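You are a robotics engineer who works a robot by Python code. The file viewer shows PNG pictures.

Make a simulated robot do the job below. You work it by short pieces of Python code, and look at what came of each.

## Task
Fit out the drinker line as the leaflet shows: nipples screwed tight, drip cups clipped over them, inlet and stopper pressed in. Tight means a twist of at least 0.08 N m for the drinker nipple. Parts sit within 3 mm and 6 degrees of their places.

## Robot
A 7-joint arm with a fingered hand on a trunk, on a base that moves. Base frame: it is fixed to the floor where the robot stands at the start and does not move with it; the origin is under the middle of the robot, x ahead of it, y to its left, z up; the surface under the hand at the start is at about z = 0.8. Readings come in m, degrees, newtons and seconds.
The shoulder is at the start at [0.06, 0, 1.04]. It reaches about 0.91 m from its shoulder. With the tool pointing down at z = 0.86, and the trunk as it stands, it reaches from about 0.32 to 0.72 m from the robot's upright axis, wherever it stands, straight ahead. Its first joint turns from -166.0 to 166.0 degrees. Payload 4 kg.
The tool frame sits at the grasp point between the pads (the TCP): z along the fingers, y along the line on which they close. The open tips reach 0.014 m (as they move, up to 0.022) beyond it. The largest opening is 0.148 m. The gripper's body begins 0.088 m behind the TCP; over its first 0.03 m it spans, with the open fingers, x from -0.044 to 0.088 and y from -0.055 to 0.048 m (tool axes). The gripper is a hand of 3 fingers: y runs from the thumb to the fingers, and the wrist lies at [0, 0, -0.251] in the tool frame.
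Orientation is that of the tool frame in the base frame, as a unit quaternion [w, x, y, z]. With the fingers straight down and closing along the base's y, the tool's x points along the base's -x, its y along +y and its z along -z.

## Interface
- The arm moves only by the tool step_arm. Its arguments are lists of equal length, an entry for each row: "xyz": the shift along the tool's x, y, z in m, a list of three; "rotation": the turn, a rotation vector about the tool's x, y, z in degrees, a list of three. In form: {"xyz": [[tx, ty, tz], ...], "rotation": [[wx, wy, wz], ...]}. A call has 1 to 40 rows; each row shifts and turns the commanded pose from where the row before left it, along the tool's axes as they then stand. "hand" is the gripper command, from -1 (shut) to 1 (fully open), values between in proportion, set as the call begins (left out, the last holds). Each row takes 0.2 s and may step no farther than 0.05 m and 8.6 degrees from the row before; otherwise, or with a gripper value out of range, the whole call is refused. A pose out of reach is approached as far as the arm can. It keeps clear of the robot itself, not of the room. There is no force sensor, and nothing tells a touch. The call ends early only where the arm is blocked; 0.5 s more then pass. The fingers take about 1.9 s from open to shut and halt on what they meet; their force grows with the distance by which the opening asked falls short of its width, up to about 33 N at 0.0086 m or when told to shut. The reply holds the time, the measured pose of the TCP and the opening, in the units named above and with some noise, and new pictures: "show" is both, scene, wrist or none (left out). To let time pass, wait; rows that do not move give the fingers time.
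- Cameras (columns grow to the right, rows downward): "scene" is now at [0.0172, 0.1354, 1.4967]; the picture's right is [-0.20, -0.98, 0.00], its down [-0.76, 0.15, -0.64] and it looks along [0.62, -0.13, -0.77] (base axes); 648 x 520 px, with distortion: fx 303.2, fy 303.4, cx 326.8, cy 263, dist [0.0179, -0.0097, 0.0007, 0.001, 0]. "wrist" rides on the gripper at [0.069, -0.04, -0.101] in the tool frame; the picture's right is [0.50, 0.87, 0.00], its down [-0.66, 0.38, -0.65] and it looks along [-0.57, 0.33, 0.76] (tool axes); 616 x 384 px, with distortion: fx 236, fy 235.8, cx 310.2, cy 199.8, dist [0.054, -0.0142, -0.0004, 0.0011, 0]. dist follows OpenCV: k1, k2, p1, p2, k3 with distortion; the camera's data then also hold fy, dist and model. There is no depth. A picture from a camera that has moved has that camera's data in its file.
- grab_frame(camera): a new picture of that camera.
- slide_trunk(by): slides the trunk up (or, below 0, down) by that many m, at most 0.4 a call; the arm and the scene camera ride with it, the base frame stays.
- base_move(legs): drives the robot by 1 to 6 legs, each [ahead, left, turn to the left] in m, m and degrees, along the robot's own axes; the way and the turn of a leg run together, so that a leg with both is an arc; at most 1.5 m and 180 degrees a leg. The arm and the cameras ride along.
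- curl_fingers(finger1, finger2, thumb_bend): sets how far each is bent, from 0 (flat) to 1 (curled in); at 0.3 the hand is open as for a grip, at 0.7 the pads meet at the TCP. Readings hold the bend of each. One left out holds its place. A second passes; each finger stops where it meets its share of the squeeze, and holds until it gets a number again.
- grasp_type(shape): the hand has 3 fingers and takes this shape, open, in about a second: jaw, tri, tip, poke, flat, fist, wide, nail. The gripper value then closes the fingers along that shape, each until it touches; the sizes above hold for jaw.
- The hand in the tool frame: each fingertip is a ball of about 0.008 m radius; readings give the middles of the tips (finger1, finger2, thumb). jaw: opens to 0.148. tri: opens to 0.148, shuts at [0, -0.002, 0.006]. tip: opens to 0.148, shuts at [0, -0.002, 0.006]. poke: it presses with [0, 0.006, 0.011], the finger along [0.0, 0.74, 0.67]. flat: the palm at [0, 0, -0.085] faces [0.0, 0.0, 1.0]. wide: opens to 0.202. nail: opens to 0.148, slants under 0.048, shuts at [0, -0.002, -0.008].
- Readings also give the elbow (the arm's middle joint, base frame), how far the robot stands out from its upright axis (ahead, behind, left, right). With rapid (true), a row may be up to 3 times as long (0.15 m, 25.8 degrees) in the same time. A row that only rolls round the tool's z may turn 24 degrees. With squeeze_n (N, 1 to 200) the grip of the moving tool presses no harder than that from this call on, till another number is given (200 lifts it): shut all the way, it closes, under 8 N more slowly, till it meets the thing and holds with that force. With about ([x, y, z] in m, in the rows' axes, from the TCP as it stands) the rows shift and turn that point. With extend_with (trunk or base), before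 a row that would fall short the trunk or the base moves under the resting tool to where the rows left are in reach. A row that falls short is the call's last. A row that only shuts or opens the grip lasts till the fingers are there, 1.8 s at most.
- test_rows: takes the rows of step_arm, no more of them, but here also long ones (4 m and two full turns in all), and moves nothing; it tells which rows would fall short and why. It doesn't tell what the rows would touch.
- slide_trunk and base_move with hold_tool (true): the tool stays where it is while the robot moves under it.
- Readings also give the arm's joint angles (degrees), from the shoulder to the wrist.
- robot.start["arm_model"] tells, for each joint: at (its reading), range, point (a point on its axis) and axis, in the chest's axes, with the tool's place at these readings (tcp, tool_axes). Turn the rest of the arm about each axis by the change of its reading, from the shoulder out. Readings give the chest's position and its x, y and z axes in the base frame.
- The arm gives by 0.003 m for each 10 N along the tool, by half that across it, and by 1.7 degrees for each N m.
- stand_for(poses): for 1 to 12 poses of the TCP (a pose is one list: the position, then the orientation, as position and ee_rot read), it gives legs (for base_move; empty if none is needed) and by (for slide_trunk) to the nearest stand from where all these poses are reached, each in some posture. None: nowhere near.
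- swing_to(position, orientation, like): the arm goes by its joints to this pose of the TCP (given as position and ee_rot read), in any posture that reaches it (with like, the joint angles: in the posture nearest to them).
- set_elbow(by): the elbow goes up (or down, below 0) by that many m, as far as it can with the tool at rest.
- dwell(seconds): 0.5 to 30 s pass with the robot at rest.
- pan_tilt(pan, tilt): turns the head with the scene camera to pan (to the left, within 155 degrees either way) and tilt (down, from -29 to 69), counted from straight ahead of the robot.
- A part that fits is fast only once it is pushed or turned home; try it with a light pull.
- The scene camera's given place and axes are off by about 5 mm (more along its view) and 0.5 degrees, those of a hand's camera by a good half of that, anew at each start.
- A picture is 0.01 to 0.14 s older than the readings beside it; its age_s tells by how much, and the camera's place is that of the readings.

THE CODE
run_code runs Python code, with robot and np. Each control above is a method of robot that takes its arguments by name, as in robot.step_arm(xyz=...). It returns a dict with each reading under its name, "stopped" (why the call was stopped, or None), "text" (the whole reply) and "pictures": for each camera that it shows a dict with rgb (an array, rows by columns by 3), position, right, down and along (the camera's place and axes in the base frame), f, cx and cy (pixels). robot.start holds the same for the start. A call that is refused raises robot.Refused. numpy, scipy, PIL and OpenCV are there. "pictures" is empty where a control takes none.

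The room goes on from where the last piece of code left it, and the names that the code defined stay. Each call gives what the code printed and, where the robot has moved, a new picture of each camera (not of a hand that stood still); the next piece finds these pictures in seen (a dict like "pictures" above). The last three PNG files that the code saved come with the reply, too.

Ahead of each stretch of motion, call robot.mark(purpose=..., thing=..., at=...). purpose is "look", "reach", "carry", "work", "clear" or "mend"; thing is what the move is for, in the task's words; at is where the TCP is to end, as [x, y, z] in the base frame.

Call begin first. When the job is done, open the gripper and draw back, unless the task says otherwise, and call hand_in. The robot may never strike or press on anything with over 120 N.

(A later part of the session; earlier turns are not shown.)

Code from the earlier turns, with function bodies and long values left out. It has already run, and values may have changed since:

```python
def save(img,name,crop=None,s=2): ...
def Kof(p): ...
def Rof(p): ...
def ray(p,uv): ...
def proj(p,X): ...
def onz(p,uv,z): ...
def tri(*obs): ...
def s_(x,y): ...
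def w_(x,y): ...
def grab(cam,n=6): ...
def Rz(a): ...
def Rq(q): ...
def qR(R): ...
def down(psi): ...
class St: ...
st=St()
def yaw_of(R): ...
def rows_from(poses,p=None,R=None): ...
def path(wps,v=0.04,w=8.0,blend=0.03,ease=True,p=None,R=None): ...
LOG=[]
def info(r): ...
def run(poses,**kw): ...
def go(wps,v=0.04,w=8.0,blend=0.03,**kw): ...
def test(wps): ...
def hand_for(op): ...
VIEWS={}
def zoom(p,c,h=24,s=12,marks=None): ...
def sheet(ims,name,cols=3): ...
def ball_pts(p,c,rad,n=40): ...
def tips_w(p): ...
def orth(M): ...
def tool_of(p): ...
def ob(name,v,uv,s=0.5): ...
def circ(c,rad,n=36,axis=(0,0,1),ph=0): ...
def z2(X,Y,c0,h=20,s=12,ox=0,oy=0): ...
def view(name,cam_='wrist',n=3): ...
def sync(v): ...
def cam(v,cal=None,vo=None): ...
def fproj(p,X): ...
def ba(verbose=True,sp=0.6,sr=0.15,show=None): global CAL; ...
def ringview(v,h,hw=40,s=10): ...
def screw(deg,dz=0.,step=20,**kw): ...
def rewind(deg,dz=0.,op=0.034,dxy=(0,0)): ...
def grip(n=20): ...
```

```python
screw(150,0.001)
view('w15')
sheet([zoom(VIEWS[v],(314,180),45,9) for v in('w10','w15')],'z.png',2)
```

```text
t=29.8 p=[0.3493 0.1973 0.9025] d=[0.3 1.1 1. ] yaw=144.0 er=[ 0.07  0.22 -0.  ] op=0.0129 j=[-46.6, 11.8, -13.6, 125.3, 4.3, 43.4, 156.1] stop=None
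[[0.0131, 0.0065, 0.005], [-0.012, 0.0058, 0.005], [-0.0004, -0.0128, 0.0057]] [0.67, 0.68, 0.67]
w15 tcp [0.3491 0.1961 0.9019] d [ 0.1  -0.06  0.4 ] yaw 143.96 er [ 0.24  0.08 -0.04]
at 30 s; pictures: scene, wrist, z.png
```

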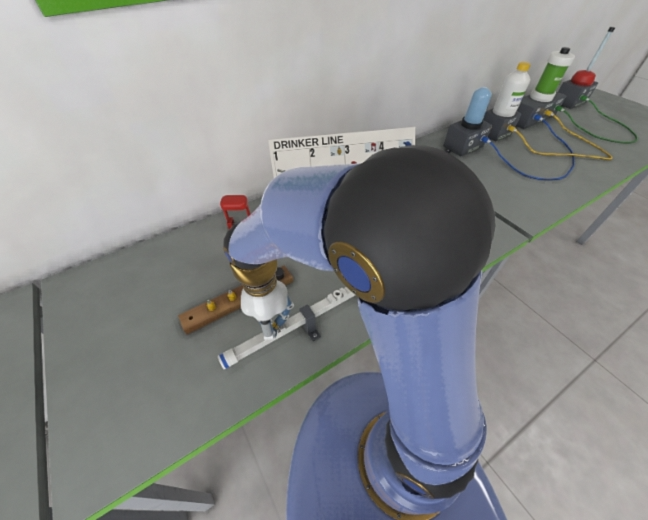

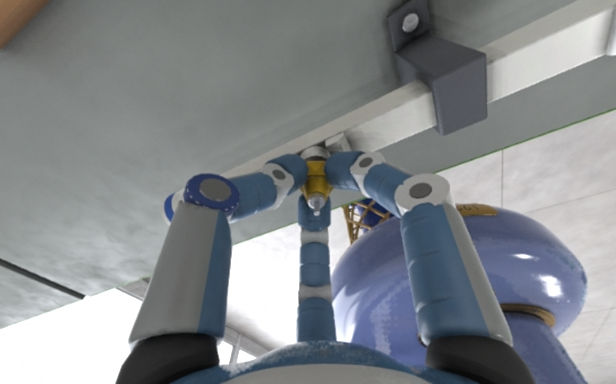

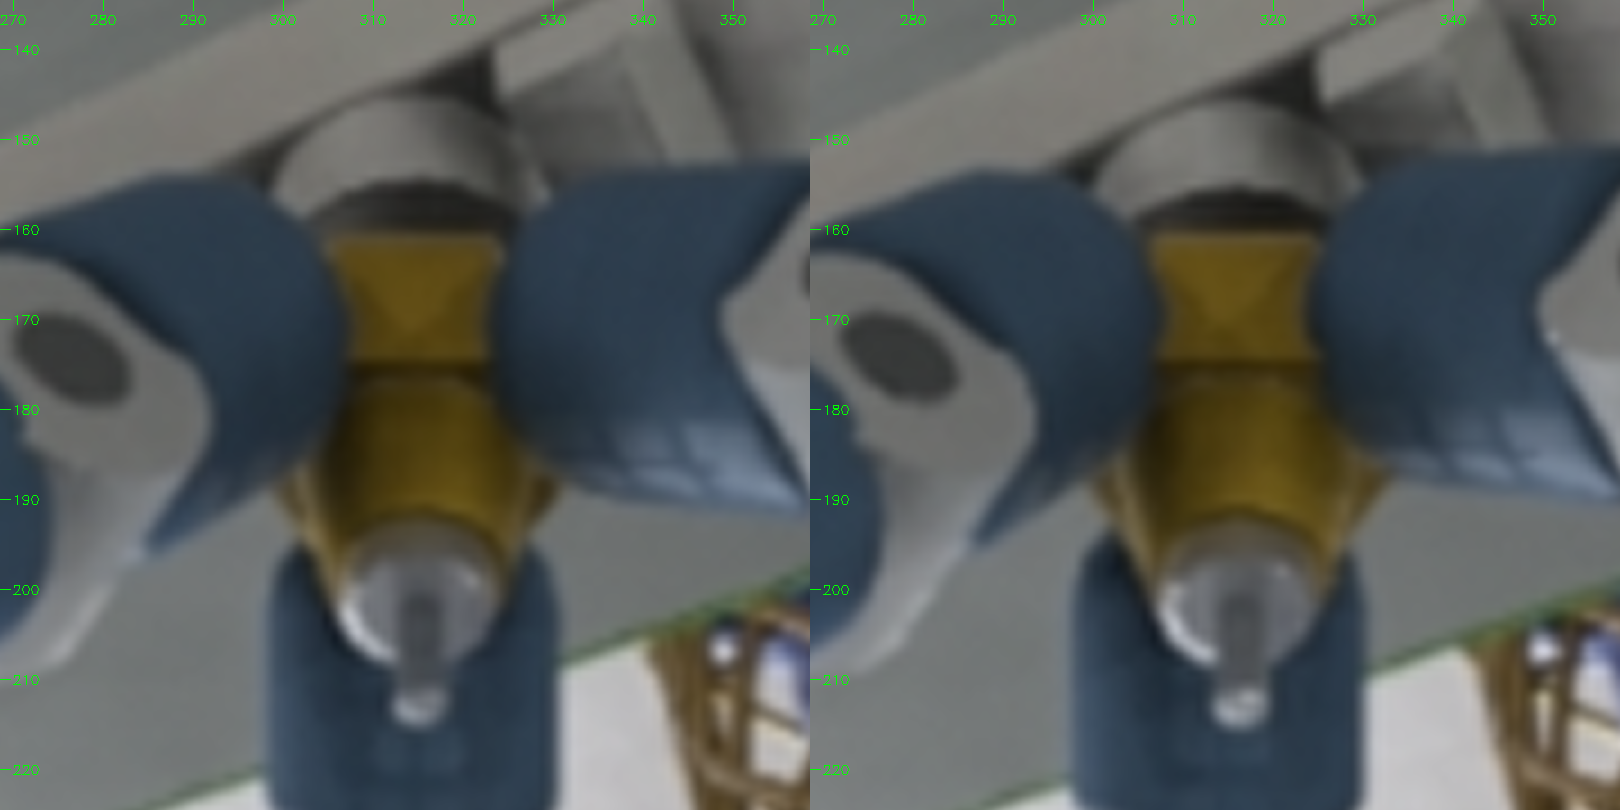

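```python
rewind(300,0.0)
view('w16')
grip(20)
screw(150,0.001)
view('w17')
sheet([zoom(VIEWS[v],(314,180),45,9) for v in('w12','w16','w14','w17')],'z.png',2)
```

```text
t=34.3 p=[0.3504 0.1979 0.9021] d=[1.4 1.7 0.6] yaw=84.2 er=[-0.15  0.17  0.25] op=0.0355 j=[-10.0, 12.8, 26.7, 124.9, -8.2, 44.2, -132.1] stop=None
w16 tcp [0.35   0.1975 0.9023] d [1.01 1.31 0.8 ] yaw 84.14 er [-0.26  0.1   0.14]
t=35.9 p=[0.3506 0.1967 0.901 ] d=[ 1.6  0.5 -0.5] yaw=84.2 er=[-0.15  0.17  0.16] op=0.0157 j=[-10.0, 12.8, 26.6, 125.1, -8.2, 44.1, -132.1] stop=None
[[0.0123, 0.0067, 0.0051], [-0.0127, 0.0068, 0.0041], [0.0002, -0.0144, 0.0055]]
t=38.2 p=[0.3516 0.1963 0.9007] d=[2.6 0.1 0.2] yaw=-66.2 er=[-0.25  0.03 -0.17] op=0.0153 j=[-29.0, 11.6, 5.7, 125.3, -2.0, 43.3, 12.2] stop=None
[[0.0116, 0.0066, 0.005], [-0.0127, 0.0068, 0.0041], [-0.0004, -0.0143, 0.0046]] [0.67, 0.68, 0.66]
w17 tcp [0.3515 0.1967 0.9007] d [2.47 0.52 0.18] yaw -65.97 er [-0.16  0.01  0.03]
at 38 s; pictures: scene, wrist, z.png
```

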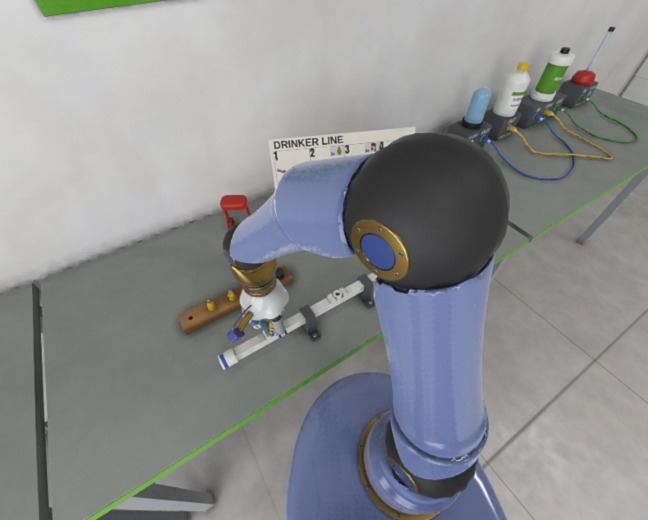

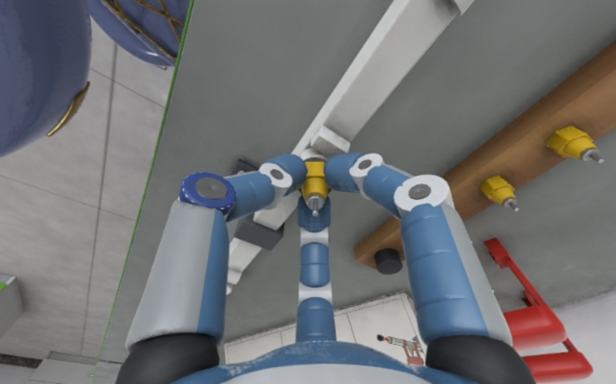

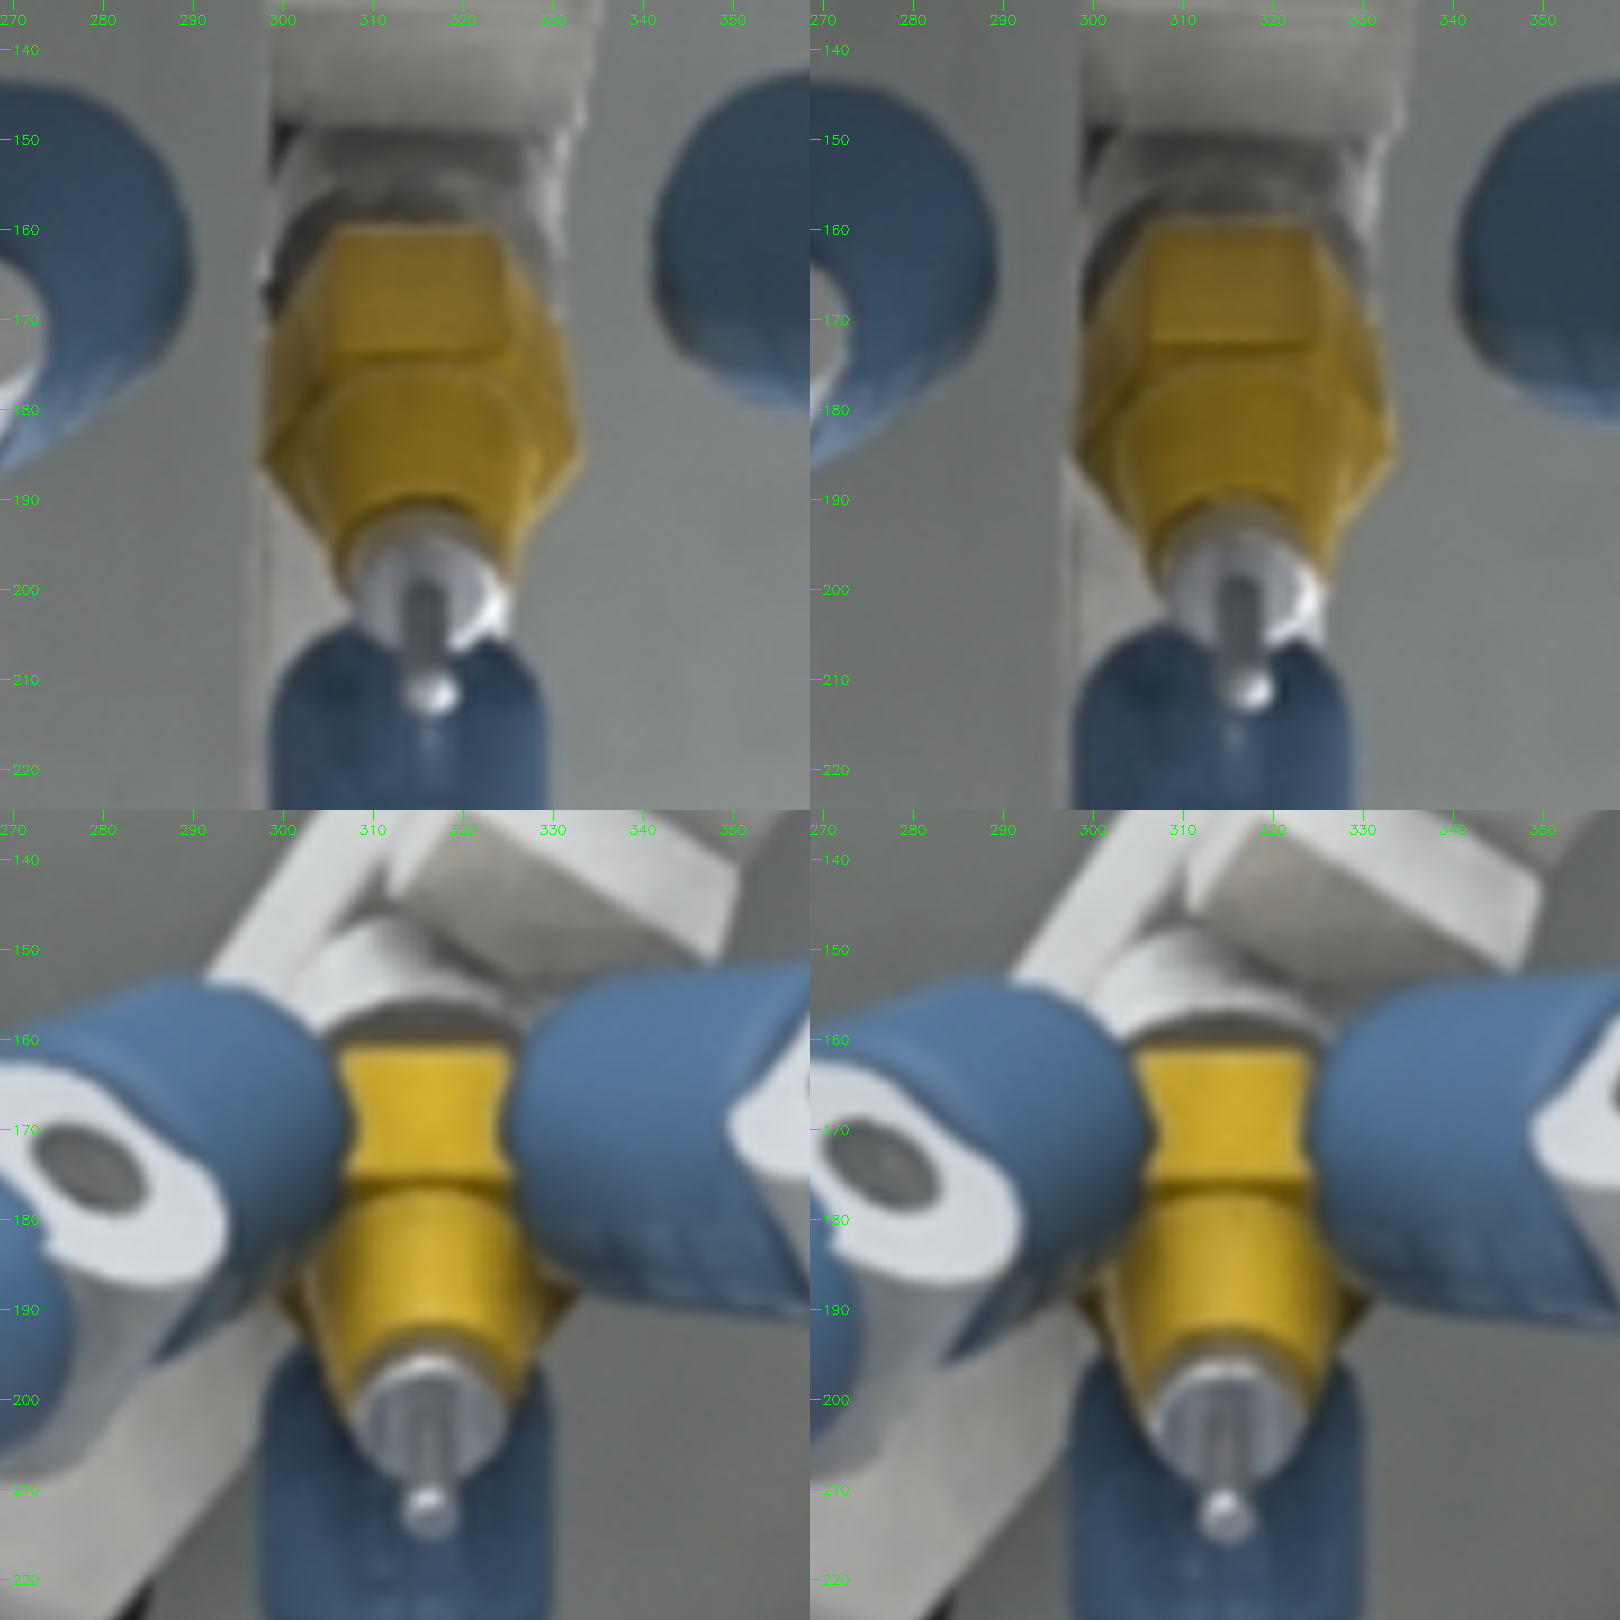

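```python
screw(150,0.0005)
view('w18')
sheet([zoom(VIEWS[v],(314,180),45,9) for v in('w15','w18')],'z.png',2)
```

```text
t=40.4 p=[0.3493 0.197  0.9002] d=[0.3 0.8 0.2] yaw=144.1 er=[-0.11  0.04  0.11] op=0.0148 j=[-47.0, 11.9, -14.2, 125.4, 4.4, 43.3, 155.9] stop=None
[[0.0122, 0.0063, 0.0052], [-0.0122, 0.0078, 0.0059], [-0.0004, -0.0143, 0.0046]] [0.67, 0.68, 0.66]
w18 tcp [0.3497 0.1969 0.8995] d [ 0.69  0.66 -0.47] yaw 144.00 er [-0.    0.19  0.  ]
at 40 s; pictures: scene, wrist, z.png
```

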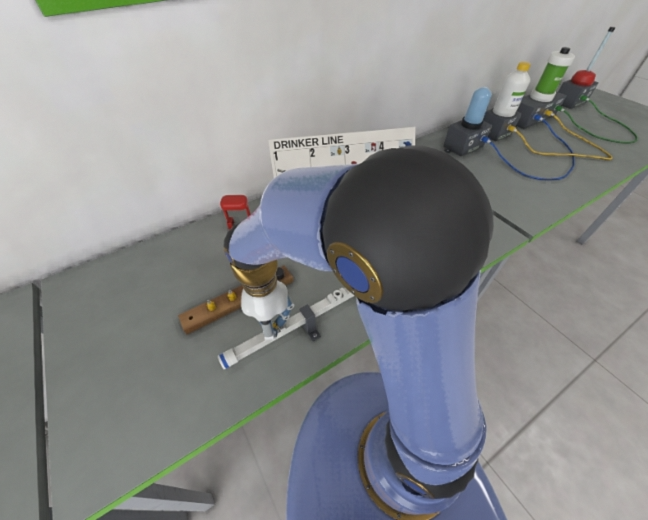

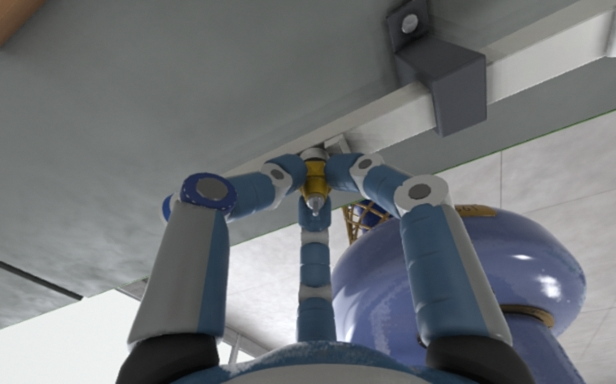

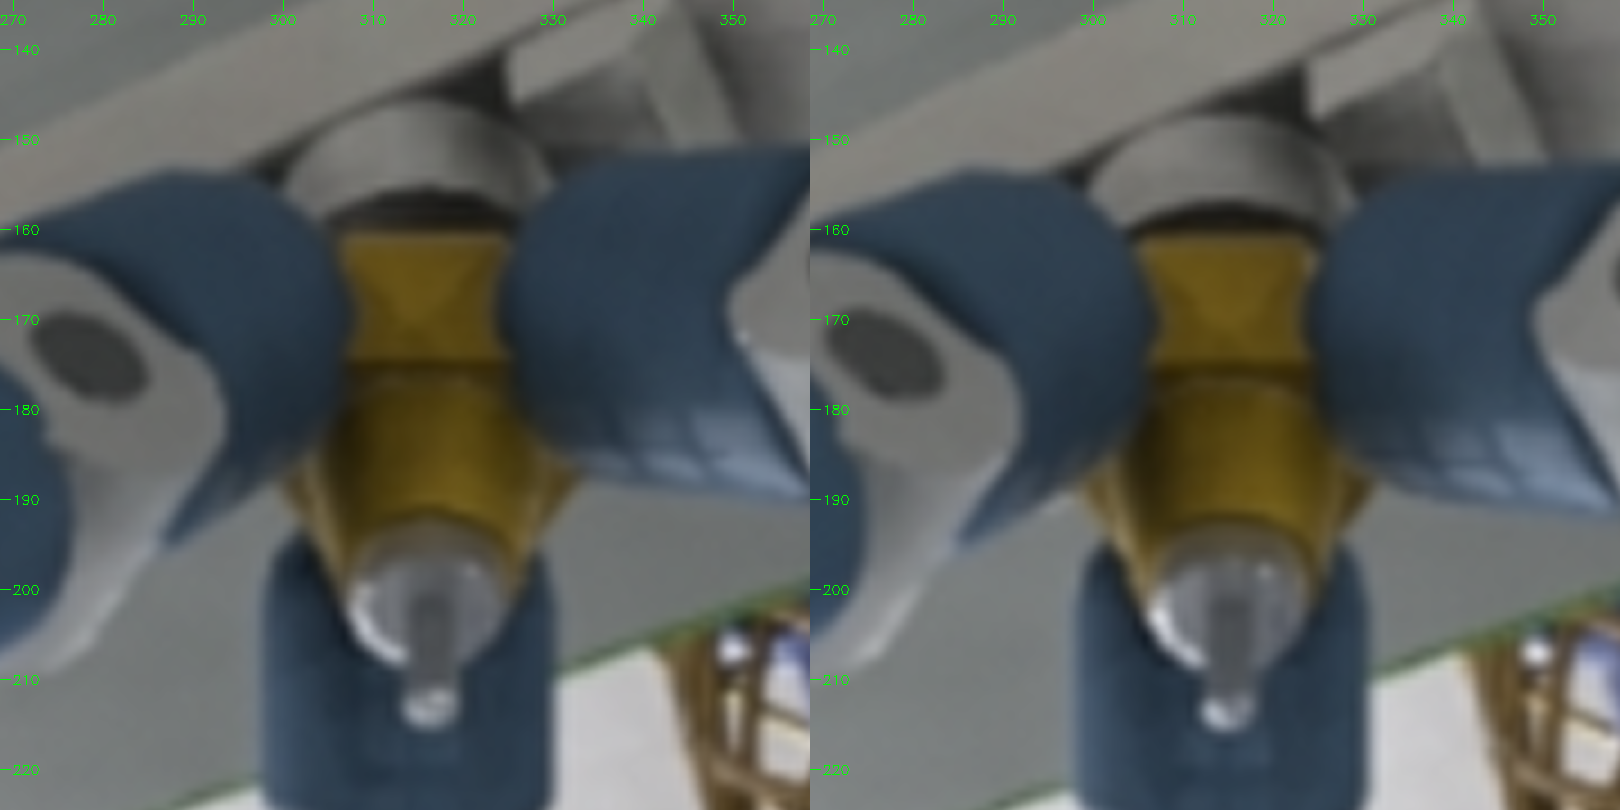

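```python
rewind(300,0.0003)
view('w19')
grip(20)
screw(150,0.0007)
view('w20')
sheet([zoom(VIEWS[v],(314,180),45,9) for v in('w16','w19','w17','w20')],'z.png',2)
```

```text
t=44.9 p=[0.3508 0.1979 0.8997] d=[1.8 1.7 0. ] yaw=84.2 er=[-0.08  0.09  0.16] op=0.0349 j=[-9.7, 12.9, 26.9, 125.1, -8.3, 43.9, -132.1] stop=None
w19 tcp [0.349  0.1977 0.9013] d [-0.02  1.55  1.65] yaw 84.19 er [-0.1   0.2   0.19]
t=46.5 p=[0.351  0.1973 0.9007] d=[2.  1.1 1. ] yaw=84.2 er=[-0.07  0.25  0.16] op=0.0153 j=[-9.8, 13.0, 26.9, 125.1, -8.3, 43.8, -132.0] stop=None
[[0.0129, 0.0082, 0.0049], [-0.0106, 0.0067, 0.006], [0.0008, -0.0154, 0.0047]]
t=48.8 p=[0.3509 0.1963 0.8978] d=[ 1.9  0.1 -1.2] yaw=-66.1 er=[-0.16 -0.03 -0.08] op=0.0162 j=[-29.0, 11.8, 5.6, 125.4, -1.8, 42.9, 11.9] stop=None
[[0.0119, 0.0076, 0.0051], [-0.0108, 0.0058, 0.0054], [-0.0005, -0.0131, 0.0048]] [0.67, 0.68, 0.65]
w20 tcp [0.3509 0.1954 0.8987] d [ 1.91 -0.81 -0.28] yaw -66.15 er [-0.23  0.02 -0.15]
at 49 s; pictures: scene, wrist, z.png
```

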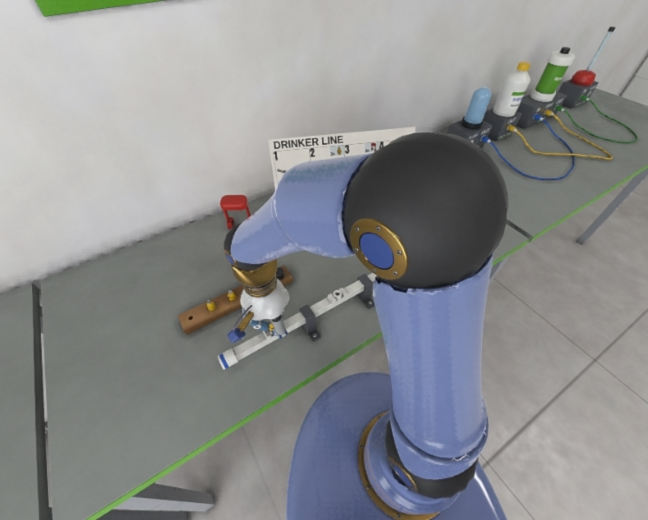

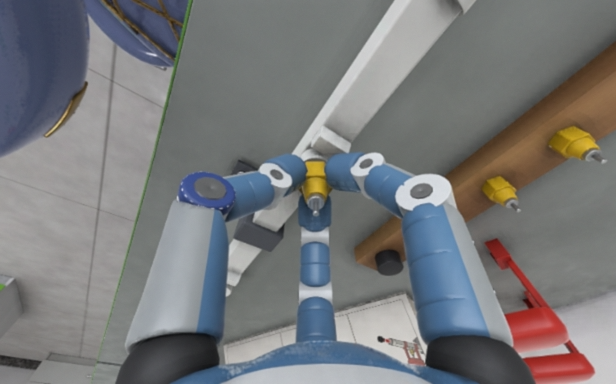

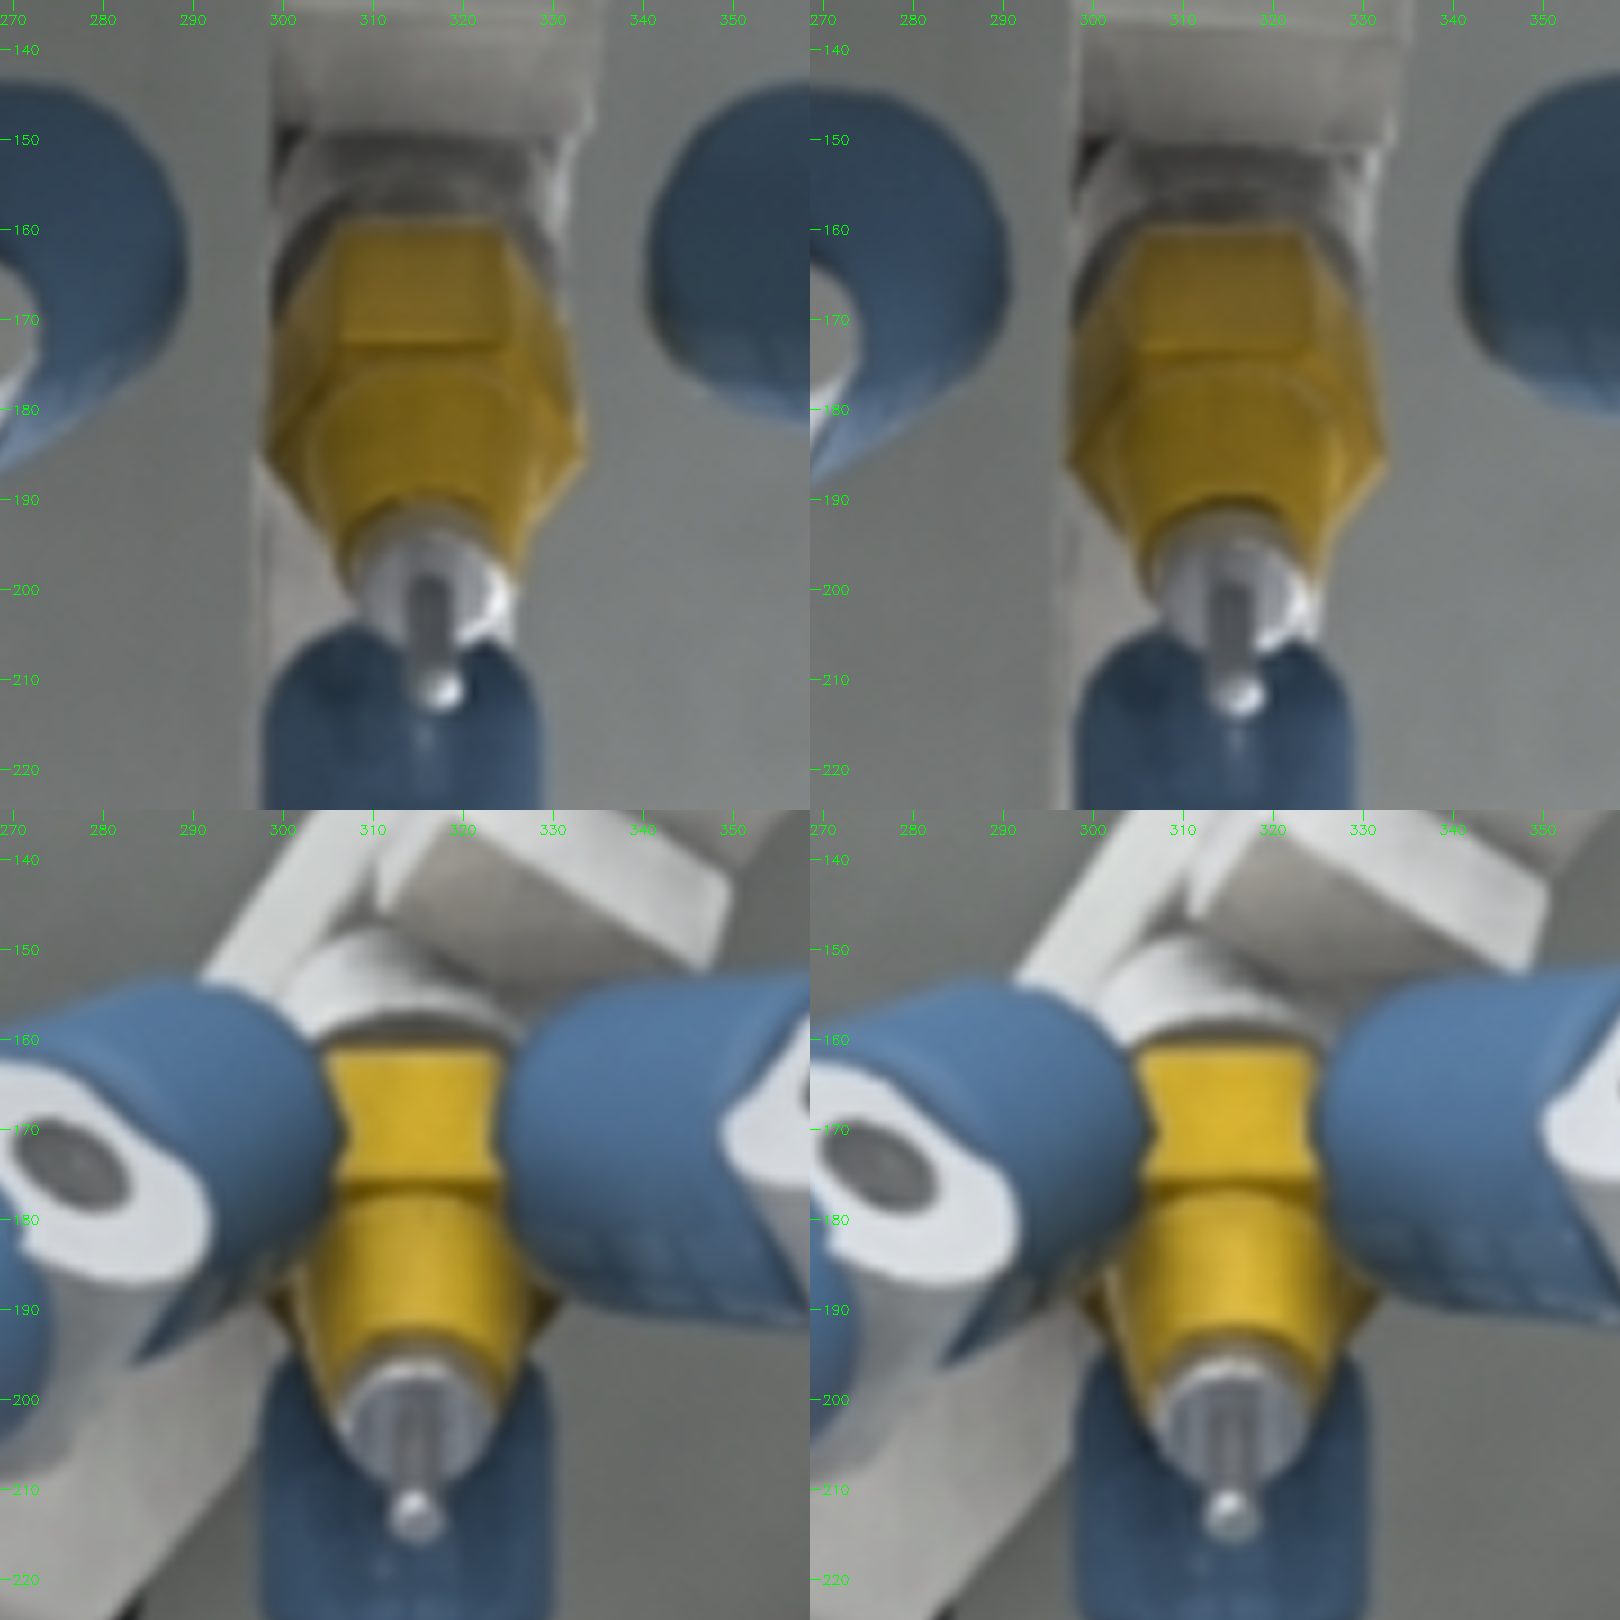

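```python
def lag(p,verbose=False):
    im=p['rgb'].astype(float); Y=(im[...,0]+im[...,1])/2-im[...,2]
    xs=np.arange(309,322);ys=[]
    for x in xs:
        col=Y[154:168,x]; hi=np.median(Y[164:169,x]); lo=np.median(Y[152:156,x]); t=(hi+lo)/2
        i=np.argmax(col>t); ys.append(154+i-1+(t-col[i-1])/(col[i]-col[i-1]) if i>0 else np.nan)
    ys=np.array(ys); ok=~np.isnan(ys); k=np.polyfit(xs[ok]-315,ys[ok],1); rs=np.std(ys[ok]-np.polyval(k,xs[ok]-315))
    return round(float(np.degrees(np.arctan(k[0]/0.85))),1),round(float(k[1]),2),round(float(rs),2)
for v in ['w6','w8','w9','w10','w12','w13','w14','w15','w16','w17','w18','w19','w20']: print(v,lag(VIEWS[v]))
```

```text
w6 (-1.5, 160.79, 0.23)
w8 (2.4, 161.12, 0.08)
w9 (-2.2, 160.34, 0.06)
w10 (0.1, 161.14, 0.09)
w12 (0.1, 160.09, 0.03)
w13 (1.0, 160.88, 0.09)
w14 (0.7, 161.03, 0.04)
w15 (0.2, 160.81, 0.1)
w16 (-1.3, 159.71, 0.02)
w17 (0.3, 161.32, 0.02)
w18 (0.2, 161.11, 0.06)
w19 (-0.9, 160.26, 0.03)
w20 (0.5, 161.1, 0.01)
at 49 s; pictures: none, as the robot has not moved
```

```python
k=21
for i,a in enumerate((40,40,40,40)):
    screw(a,0.0003 if i==1 else 0.)
    p=view(f'w{k}');L=lag(p);print('lag',L);k+=1
    if abs(L[0])>4 or L[2]>0.3: break
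sheet([zoom(VIEWS[f'w{j}'],(314,180),45,8) for j in range(max(20,k-4),k)],'z.png',2)
```

```text
t=49.7 p=[0.3506 0.1965 0.8995] d=[1.6 0.3 0.5] yaw=-106.3 er=[-0.3   0.21 -0.26] op=0.0162 j=[-34.0, 11.8, 0.3, 125.3, -0.3, 43.1, 50.6] stop=None
[[0.0119, 0.0082, 0.0051], [-0.0103, 0.0069, 0.0048], [-0.0005, -0.0131, 0.0048]] [0.67, 0.68, 0.65]
w21 tcp [0.3503 0.1942 0.8981] d [ 1.27 -2.03 -0.85] yaw -106.19 er [-0.25  0.17 -0.2 ]
lag (-0.8, 161.32, 0.06)
t=50.7 p=[0.3501 0.1966 0.8993] d=[1.1 0.4 0.6] yaw=-146.0 er=[-0.03  0.11 -0.03] op=0.0164 j=[-38.7, 11.7, -5.0, 125.6, 1.6, 42.8, 88.7] stop=None
[[0.0119, 0.0082, 0.0051], [-0.0103, 0.0069, 0.0048], [-0.0005, -0.0131, 0.0048]] [0.67, 0.68, 0.65]
w22 tcp [0.3506 0.1947 0.8987] d [ 1.58 -1.46 -0.  ] yaw -146.14 er [ 0.01  0.09 -0.14]
lag (-1.2, 161.33, 0.06)
t=51.5 p=[0.3495 0.1971 0.8982] d=[ 0.5  0.9 -0.5] yaw=173.9 er=[-0.11  0.12 -0.07] op=0.0163 j=[-43.7, 12.1, -10.4, 125.4, 3.3, 43.1, 127.1] stop=None
[[0.0119, 0.0082, 0.0051], [-0.0103, 0.0069, 0.0048], [-0.0003, -0.0137, 0.0038]] [0.67, 0.68, 0.65]
w23 tcp [0.3488 0.1954 0.8991] d [-0.2  -0.8   0.37] yaw 174.04 er [-0.    0.16  0.04]
lag (0.1, 161.48, 0.04)
t=52.4 p=[0.3496 0.1973 0.8981] d=[ 0.6  1.1 -0.6] yaw=134.0 er=[-0.15 -0.06 -0.01] op=0.0164 j=[-49.0, 12.1, -16.1, 125.7, 4.7, 42.7, 165.8] stop=None
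[[0.0119, 0.0082, 0.0051], [-0.0103, 0.0069, 0.0048], [-0.0003, -0.0137, 0.0038]] [0.67, 0.68, 0.65]
w24 tcp [0.3491 0.197  0.8978] d [ 0.11  0.79 -0.91] yaw 134.09 er [ 0.   -0.13  0.09]
lag (1.6, 161.44, 0.05)
at 52 s; pictures: scene, wrist, z.png
```

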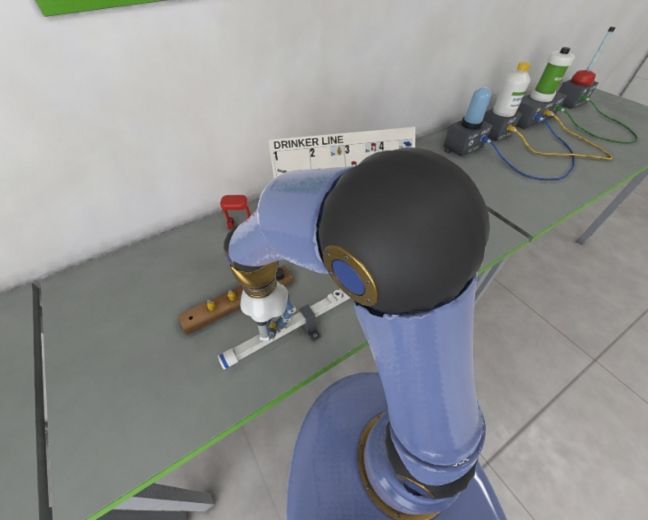

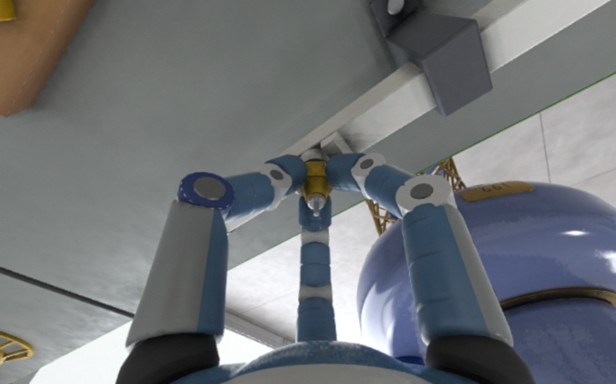

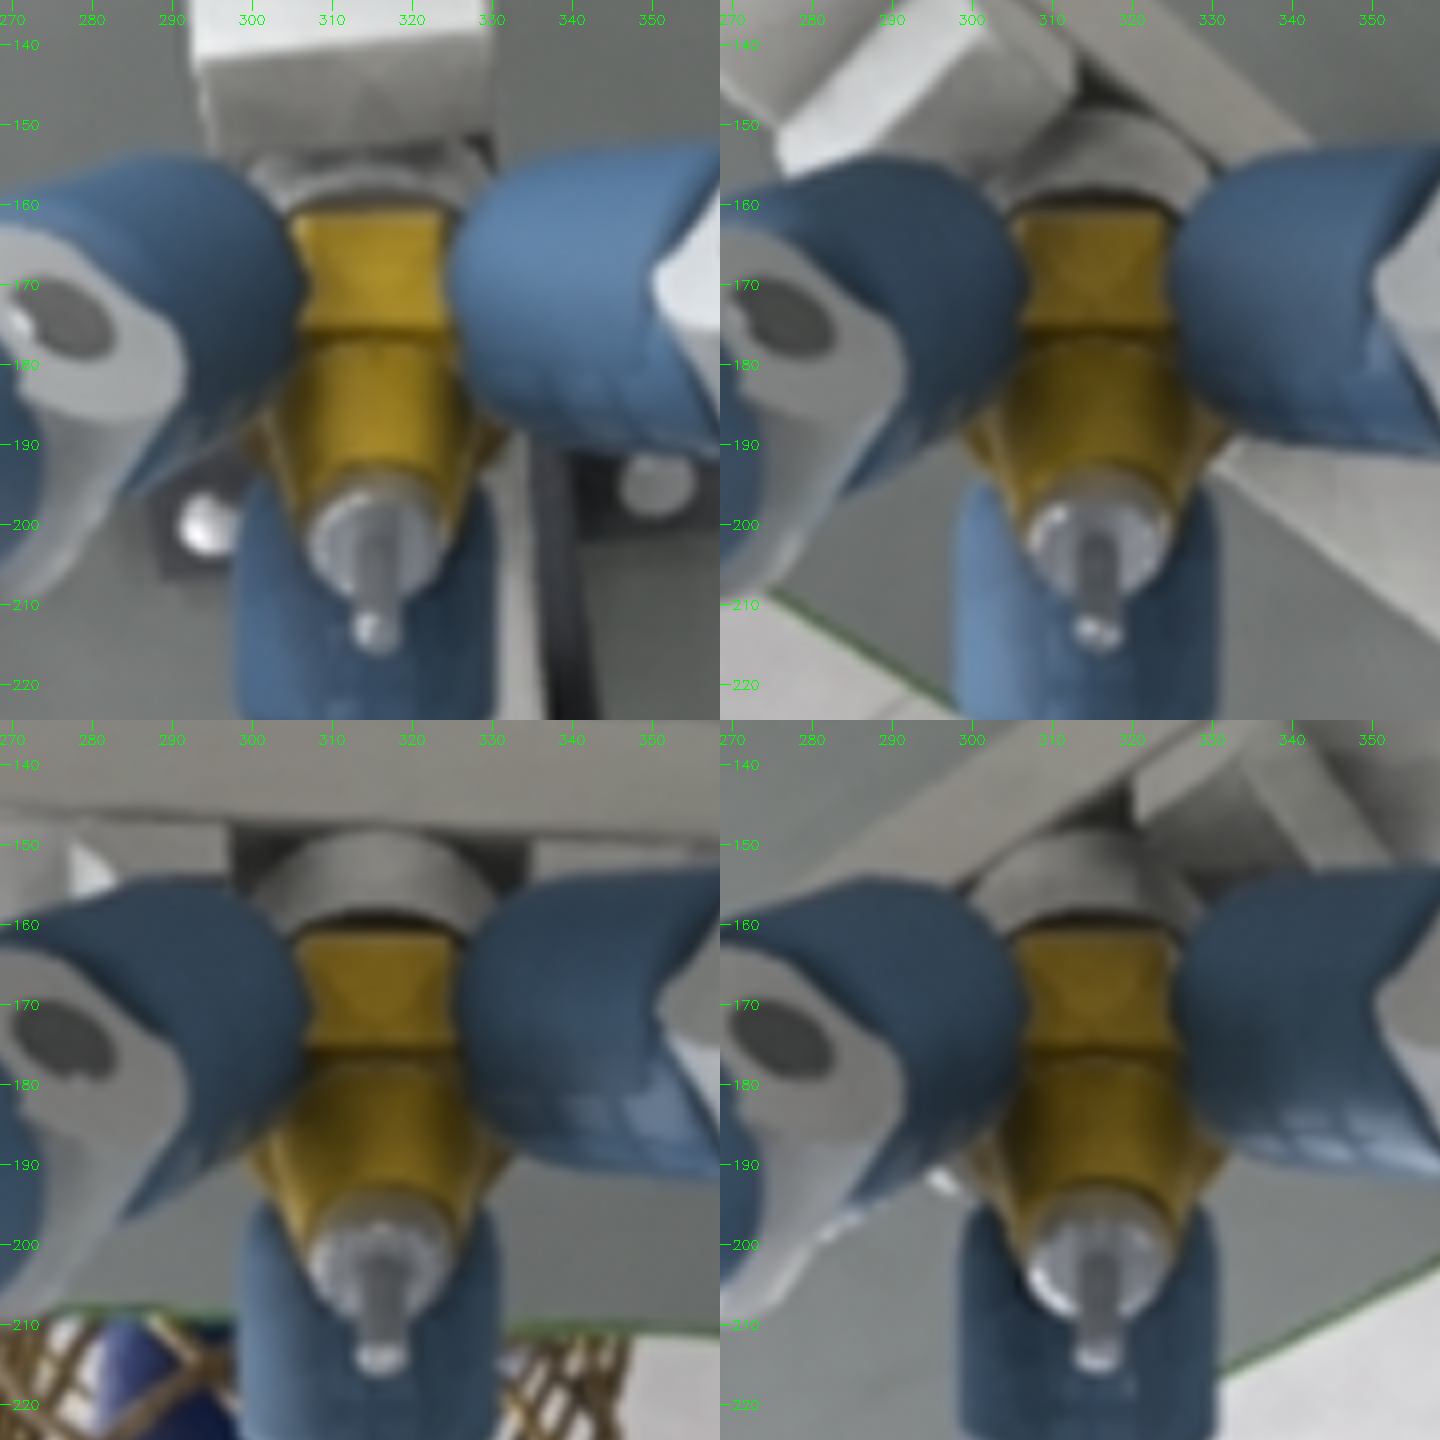

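```python
rewind(300,0.0003)
print(lag(view('w25')))
grip(20)
print(lag(view('w26')))
k=27
for i in range(7):
    screw(40,0.0003 if i in(1,4) else 0.)
    p=view(f'w{k}');L=lag(p);print('lag',L);k+=1
    if abs(L[0])>4 or L[2]>0.3: break
sheet([zoom(VIEWS[f'w{j}'],(314,180),45,8) for j in range(max(25,k-4),k)],'z.png',2)
```

```text
t=56.9 p=[0.3508 0.1971 0.8987] d=[1.8 0.9 0.3] yaw=74.2 er=[-0.39  0.14  0.22] op=0.034 j=[-11.2, 13.0, 25.4, 125.2, -8.1, 43.6, -122.3] stop=None
w25 tcp [0.3489 0.1977 0.8992] d [-0.08  1.53  0.82] yaw 74.24 er [-0.23  0.19  0.24]
(-0.7, 160.7, 0.03)
t=58.5 p=[0.3507 0.1984 0.8978] d=[ 1.7  2.2 -0.6] yaw=73.9 er=[-0.14  0.18 -0.1 ] op=0.016 j=[-11.3, 13.1, 25.3, 125.2, -8.2, 43.4, -122.0] stop=None
[[0.0111, 0.0069, 0.0044], [-0.0107, 0.0059, 0.0049], [0.0002, -0.0144, 0.0046]]
w26 tcp [0.349  0.196  0.8989] d [-0.01 -0.18  0.49] yaw 73.90 er [-0.19  0.23 -0.1 ]
(-1.8, 161.35, 0.07)
t=59.4 p=[0.351  0.1983 0.8976] d=[ 2.   2.1 -0.8] yaw=34.0 er=[ 0.07 -0.22 -0.03] op=0.016 j=[-16.7, 12.4, 19.3, 125.6, -6.2, 42.7, -83.8] stop=None
[[0.0111, 0.0069, 0.0044], [-0.0107, 0.0059, 0.0049], [0.0002, -0.0144, 0.0046]] [0.67, 0.68, 0.65]
w27 tcp [0.3507 0.1983 0.8983] d [ 1.67  2.11 -0.12] yaw 34.01 er [-0.09 -0.22  0.01]
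lag (-0.9, 161.23, 0.04)
t=60.4 p=[0.3507 0.1971 0.8977] d=[ 1.7  0.9 -0.4] yaw=-6.0 er=[ 0.22 -0.13  0.04] op=0.0159 j=[-21.6, 12.1, 13.7, 125.6, -4.1, 42.6, -46.0] stop=None
[[0.0111, 0.0069, 0.0044], [-0.0107, 0.0059, 0.0049], [0.0002, -0.0144, 0.0046]] [0.67, 0.68, 0.65]
w28 tcp [0.3503 0.196  0.8992] d [ 1.33 -0.2   1.06] yaw -5.98 er [ 0.08 -0.12  0.02]
lag (-0.9, 161.06, 0.04)
t=61.2 p=[0.3511 0.1957 0.8973] d=[ 2.1 -0.5 -0.8] yaw=-46.2 er=[ 0.06 -0.15 -0.16] op=0.0159 j=[-26.7, 11.8, 8.1, 125.7, -2.6, 42.4, -7.3] stop=None
[[0.0111, 0.0069, 0.0044], [-0.0107, 0.0059, 0.0049], [0.0002, -0.0144, 0.0046]] [0.67, 0.68, 0.65]
w29 tcp [0.3514 0.1964 0.8974] d [ 2.35  0.2  -0.74] yaw -46.04 er [ 0.04 -0.16 -0.04]
lag (-0.8, 161.22, 0.03)
t=62.1 p=[0.3508 0.1954 0.8971] d=[ 1.8 -0.8 -1. ] yaw=-86.3 er=[-0.    0.   -0.27] op=0.0159 j=[-31.6, 11.9, 2.7, 125.6, -0.8, 42.6, 30.9] stop=None
[[0.0111, 0.0069, 0.0044], [-0.0107, 0.0059, 0.0049], [0.0002, -0.0144, 0.0046]] [0.67, 0.68, 0.65]
w30 tcp [0.3513 0.1946 0.8977] d [ 2.26 -1.55 -0.42] yaw -86.22 er [-0.02  0.14 -0.22]
lag (0.7, 161.55, 0.02)
t=63.1 p=[0.3502 0.1955 0.8971] d=[ 1.2 -0.7 -0.7] yaw=-125.8 er=[-0.31  0.1   0.16] op=0.0154 j=[-36.7, 11.8, -2.7, 125.6, 0.6, 42.7, 69.5] stop=None
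[[0.0138, 0.0054, 0.0053], [-0.0096, 0.0068, 0.0049], [0.0002, -0.0144, 0.0046]] [0.67, 0.68, 0.66]
w31 tcp [0.3497 0.1943 0.897 ] d [ 0.74 -1.92 -0.84] yaw -125.96 er [-0.14  0.03  0.04]
lag (-9.9, 160.42, 0.05)
at 63 s; pictures: scene, wrist, z.png
```

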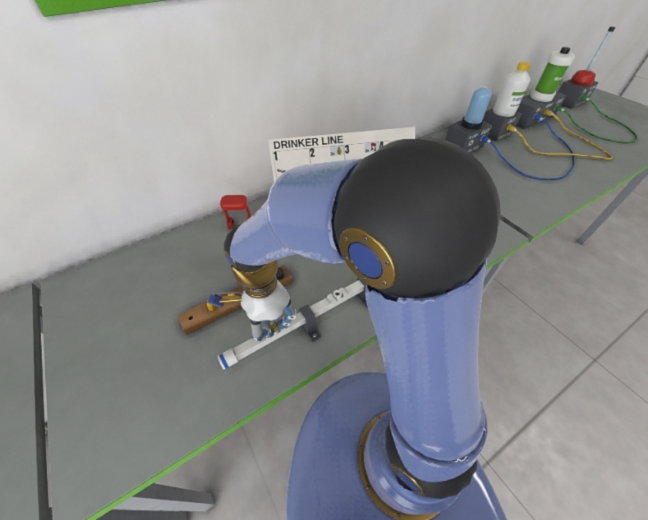

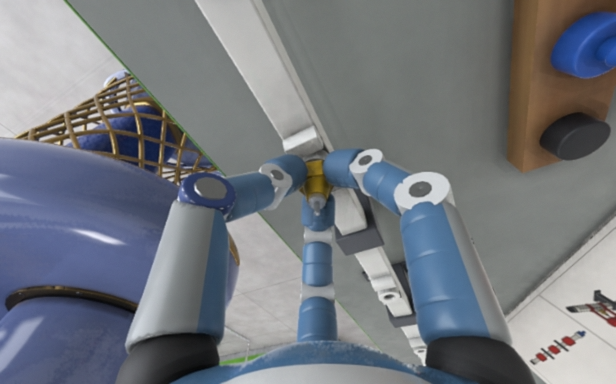

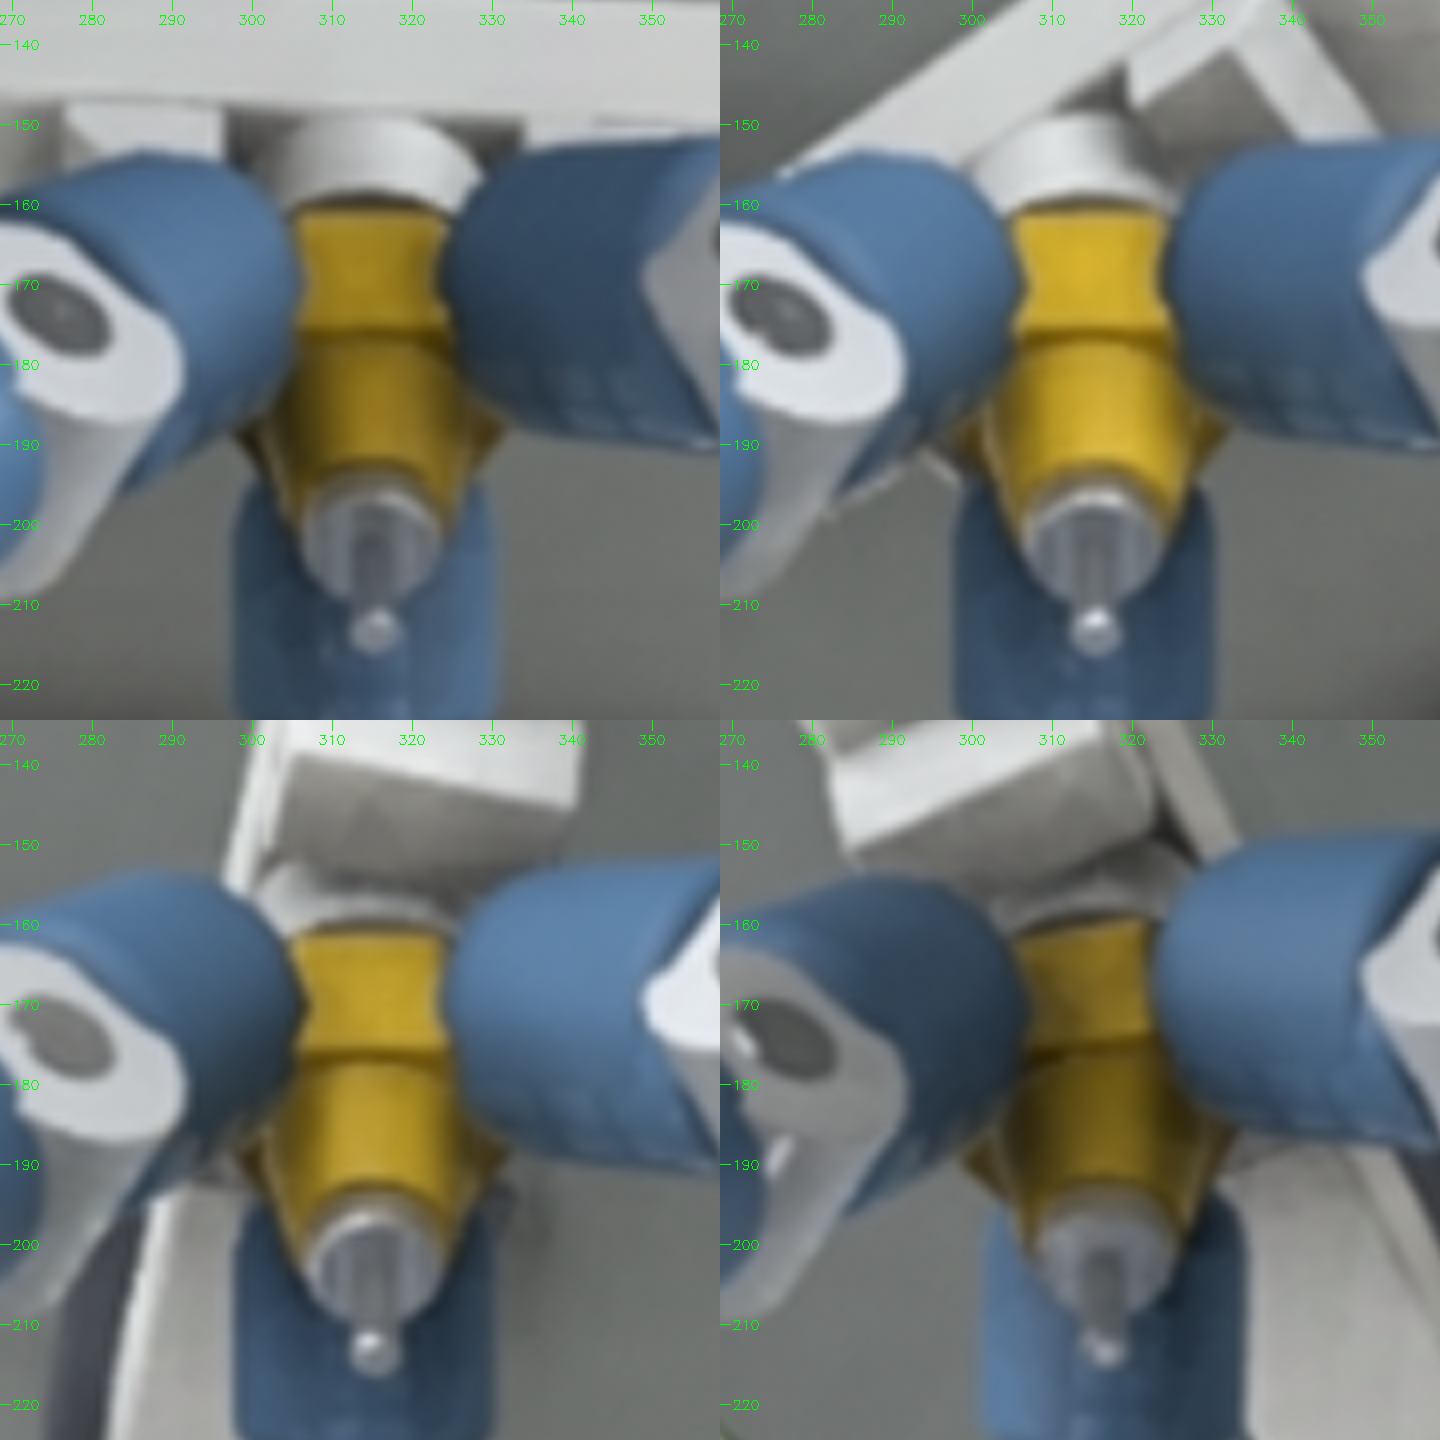

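```python
screw(20,0.,step=10)
p=view('w32');print(lag(p))
sheet([zoom(VIEWS[v],(314,185),50,8) for v in('w31','w32')],'z.png',2)
```

```text
t=64.0 p=[0.3484 0.1971 0.8973] d=[-0.6  0.9 -0.5] yaw=-145.7 er=[-0.03  0.11  0.33] op=0.0152 j=[-39.0, 11.8, -5.4, 125.8, 1.5, 42.7, 88.3] stop=None
[[0.0148, 0.004, 0.0057], [-0.0088, 0.0093, 0.0051], [0.0002, -0.0144, 0.0046]] [0.66, 0.68, 0.66]
w32 tcp [0.3487 0.194  0.8974] d [-0.27 -2.22 -0.36] yaw -145.65 er [-0.08  0.12  0.35]
(-18.4, 159.14, 0.19)
at 64 s; pictures: scene, wrist, z.png
```

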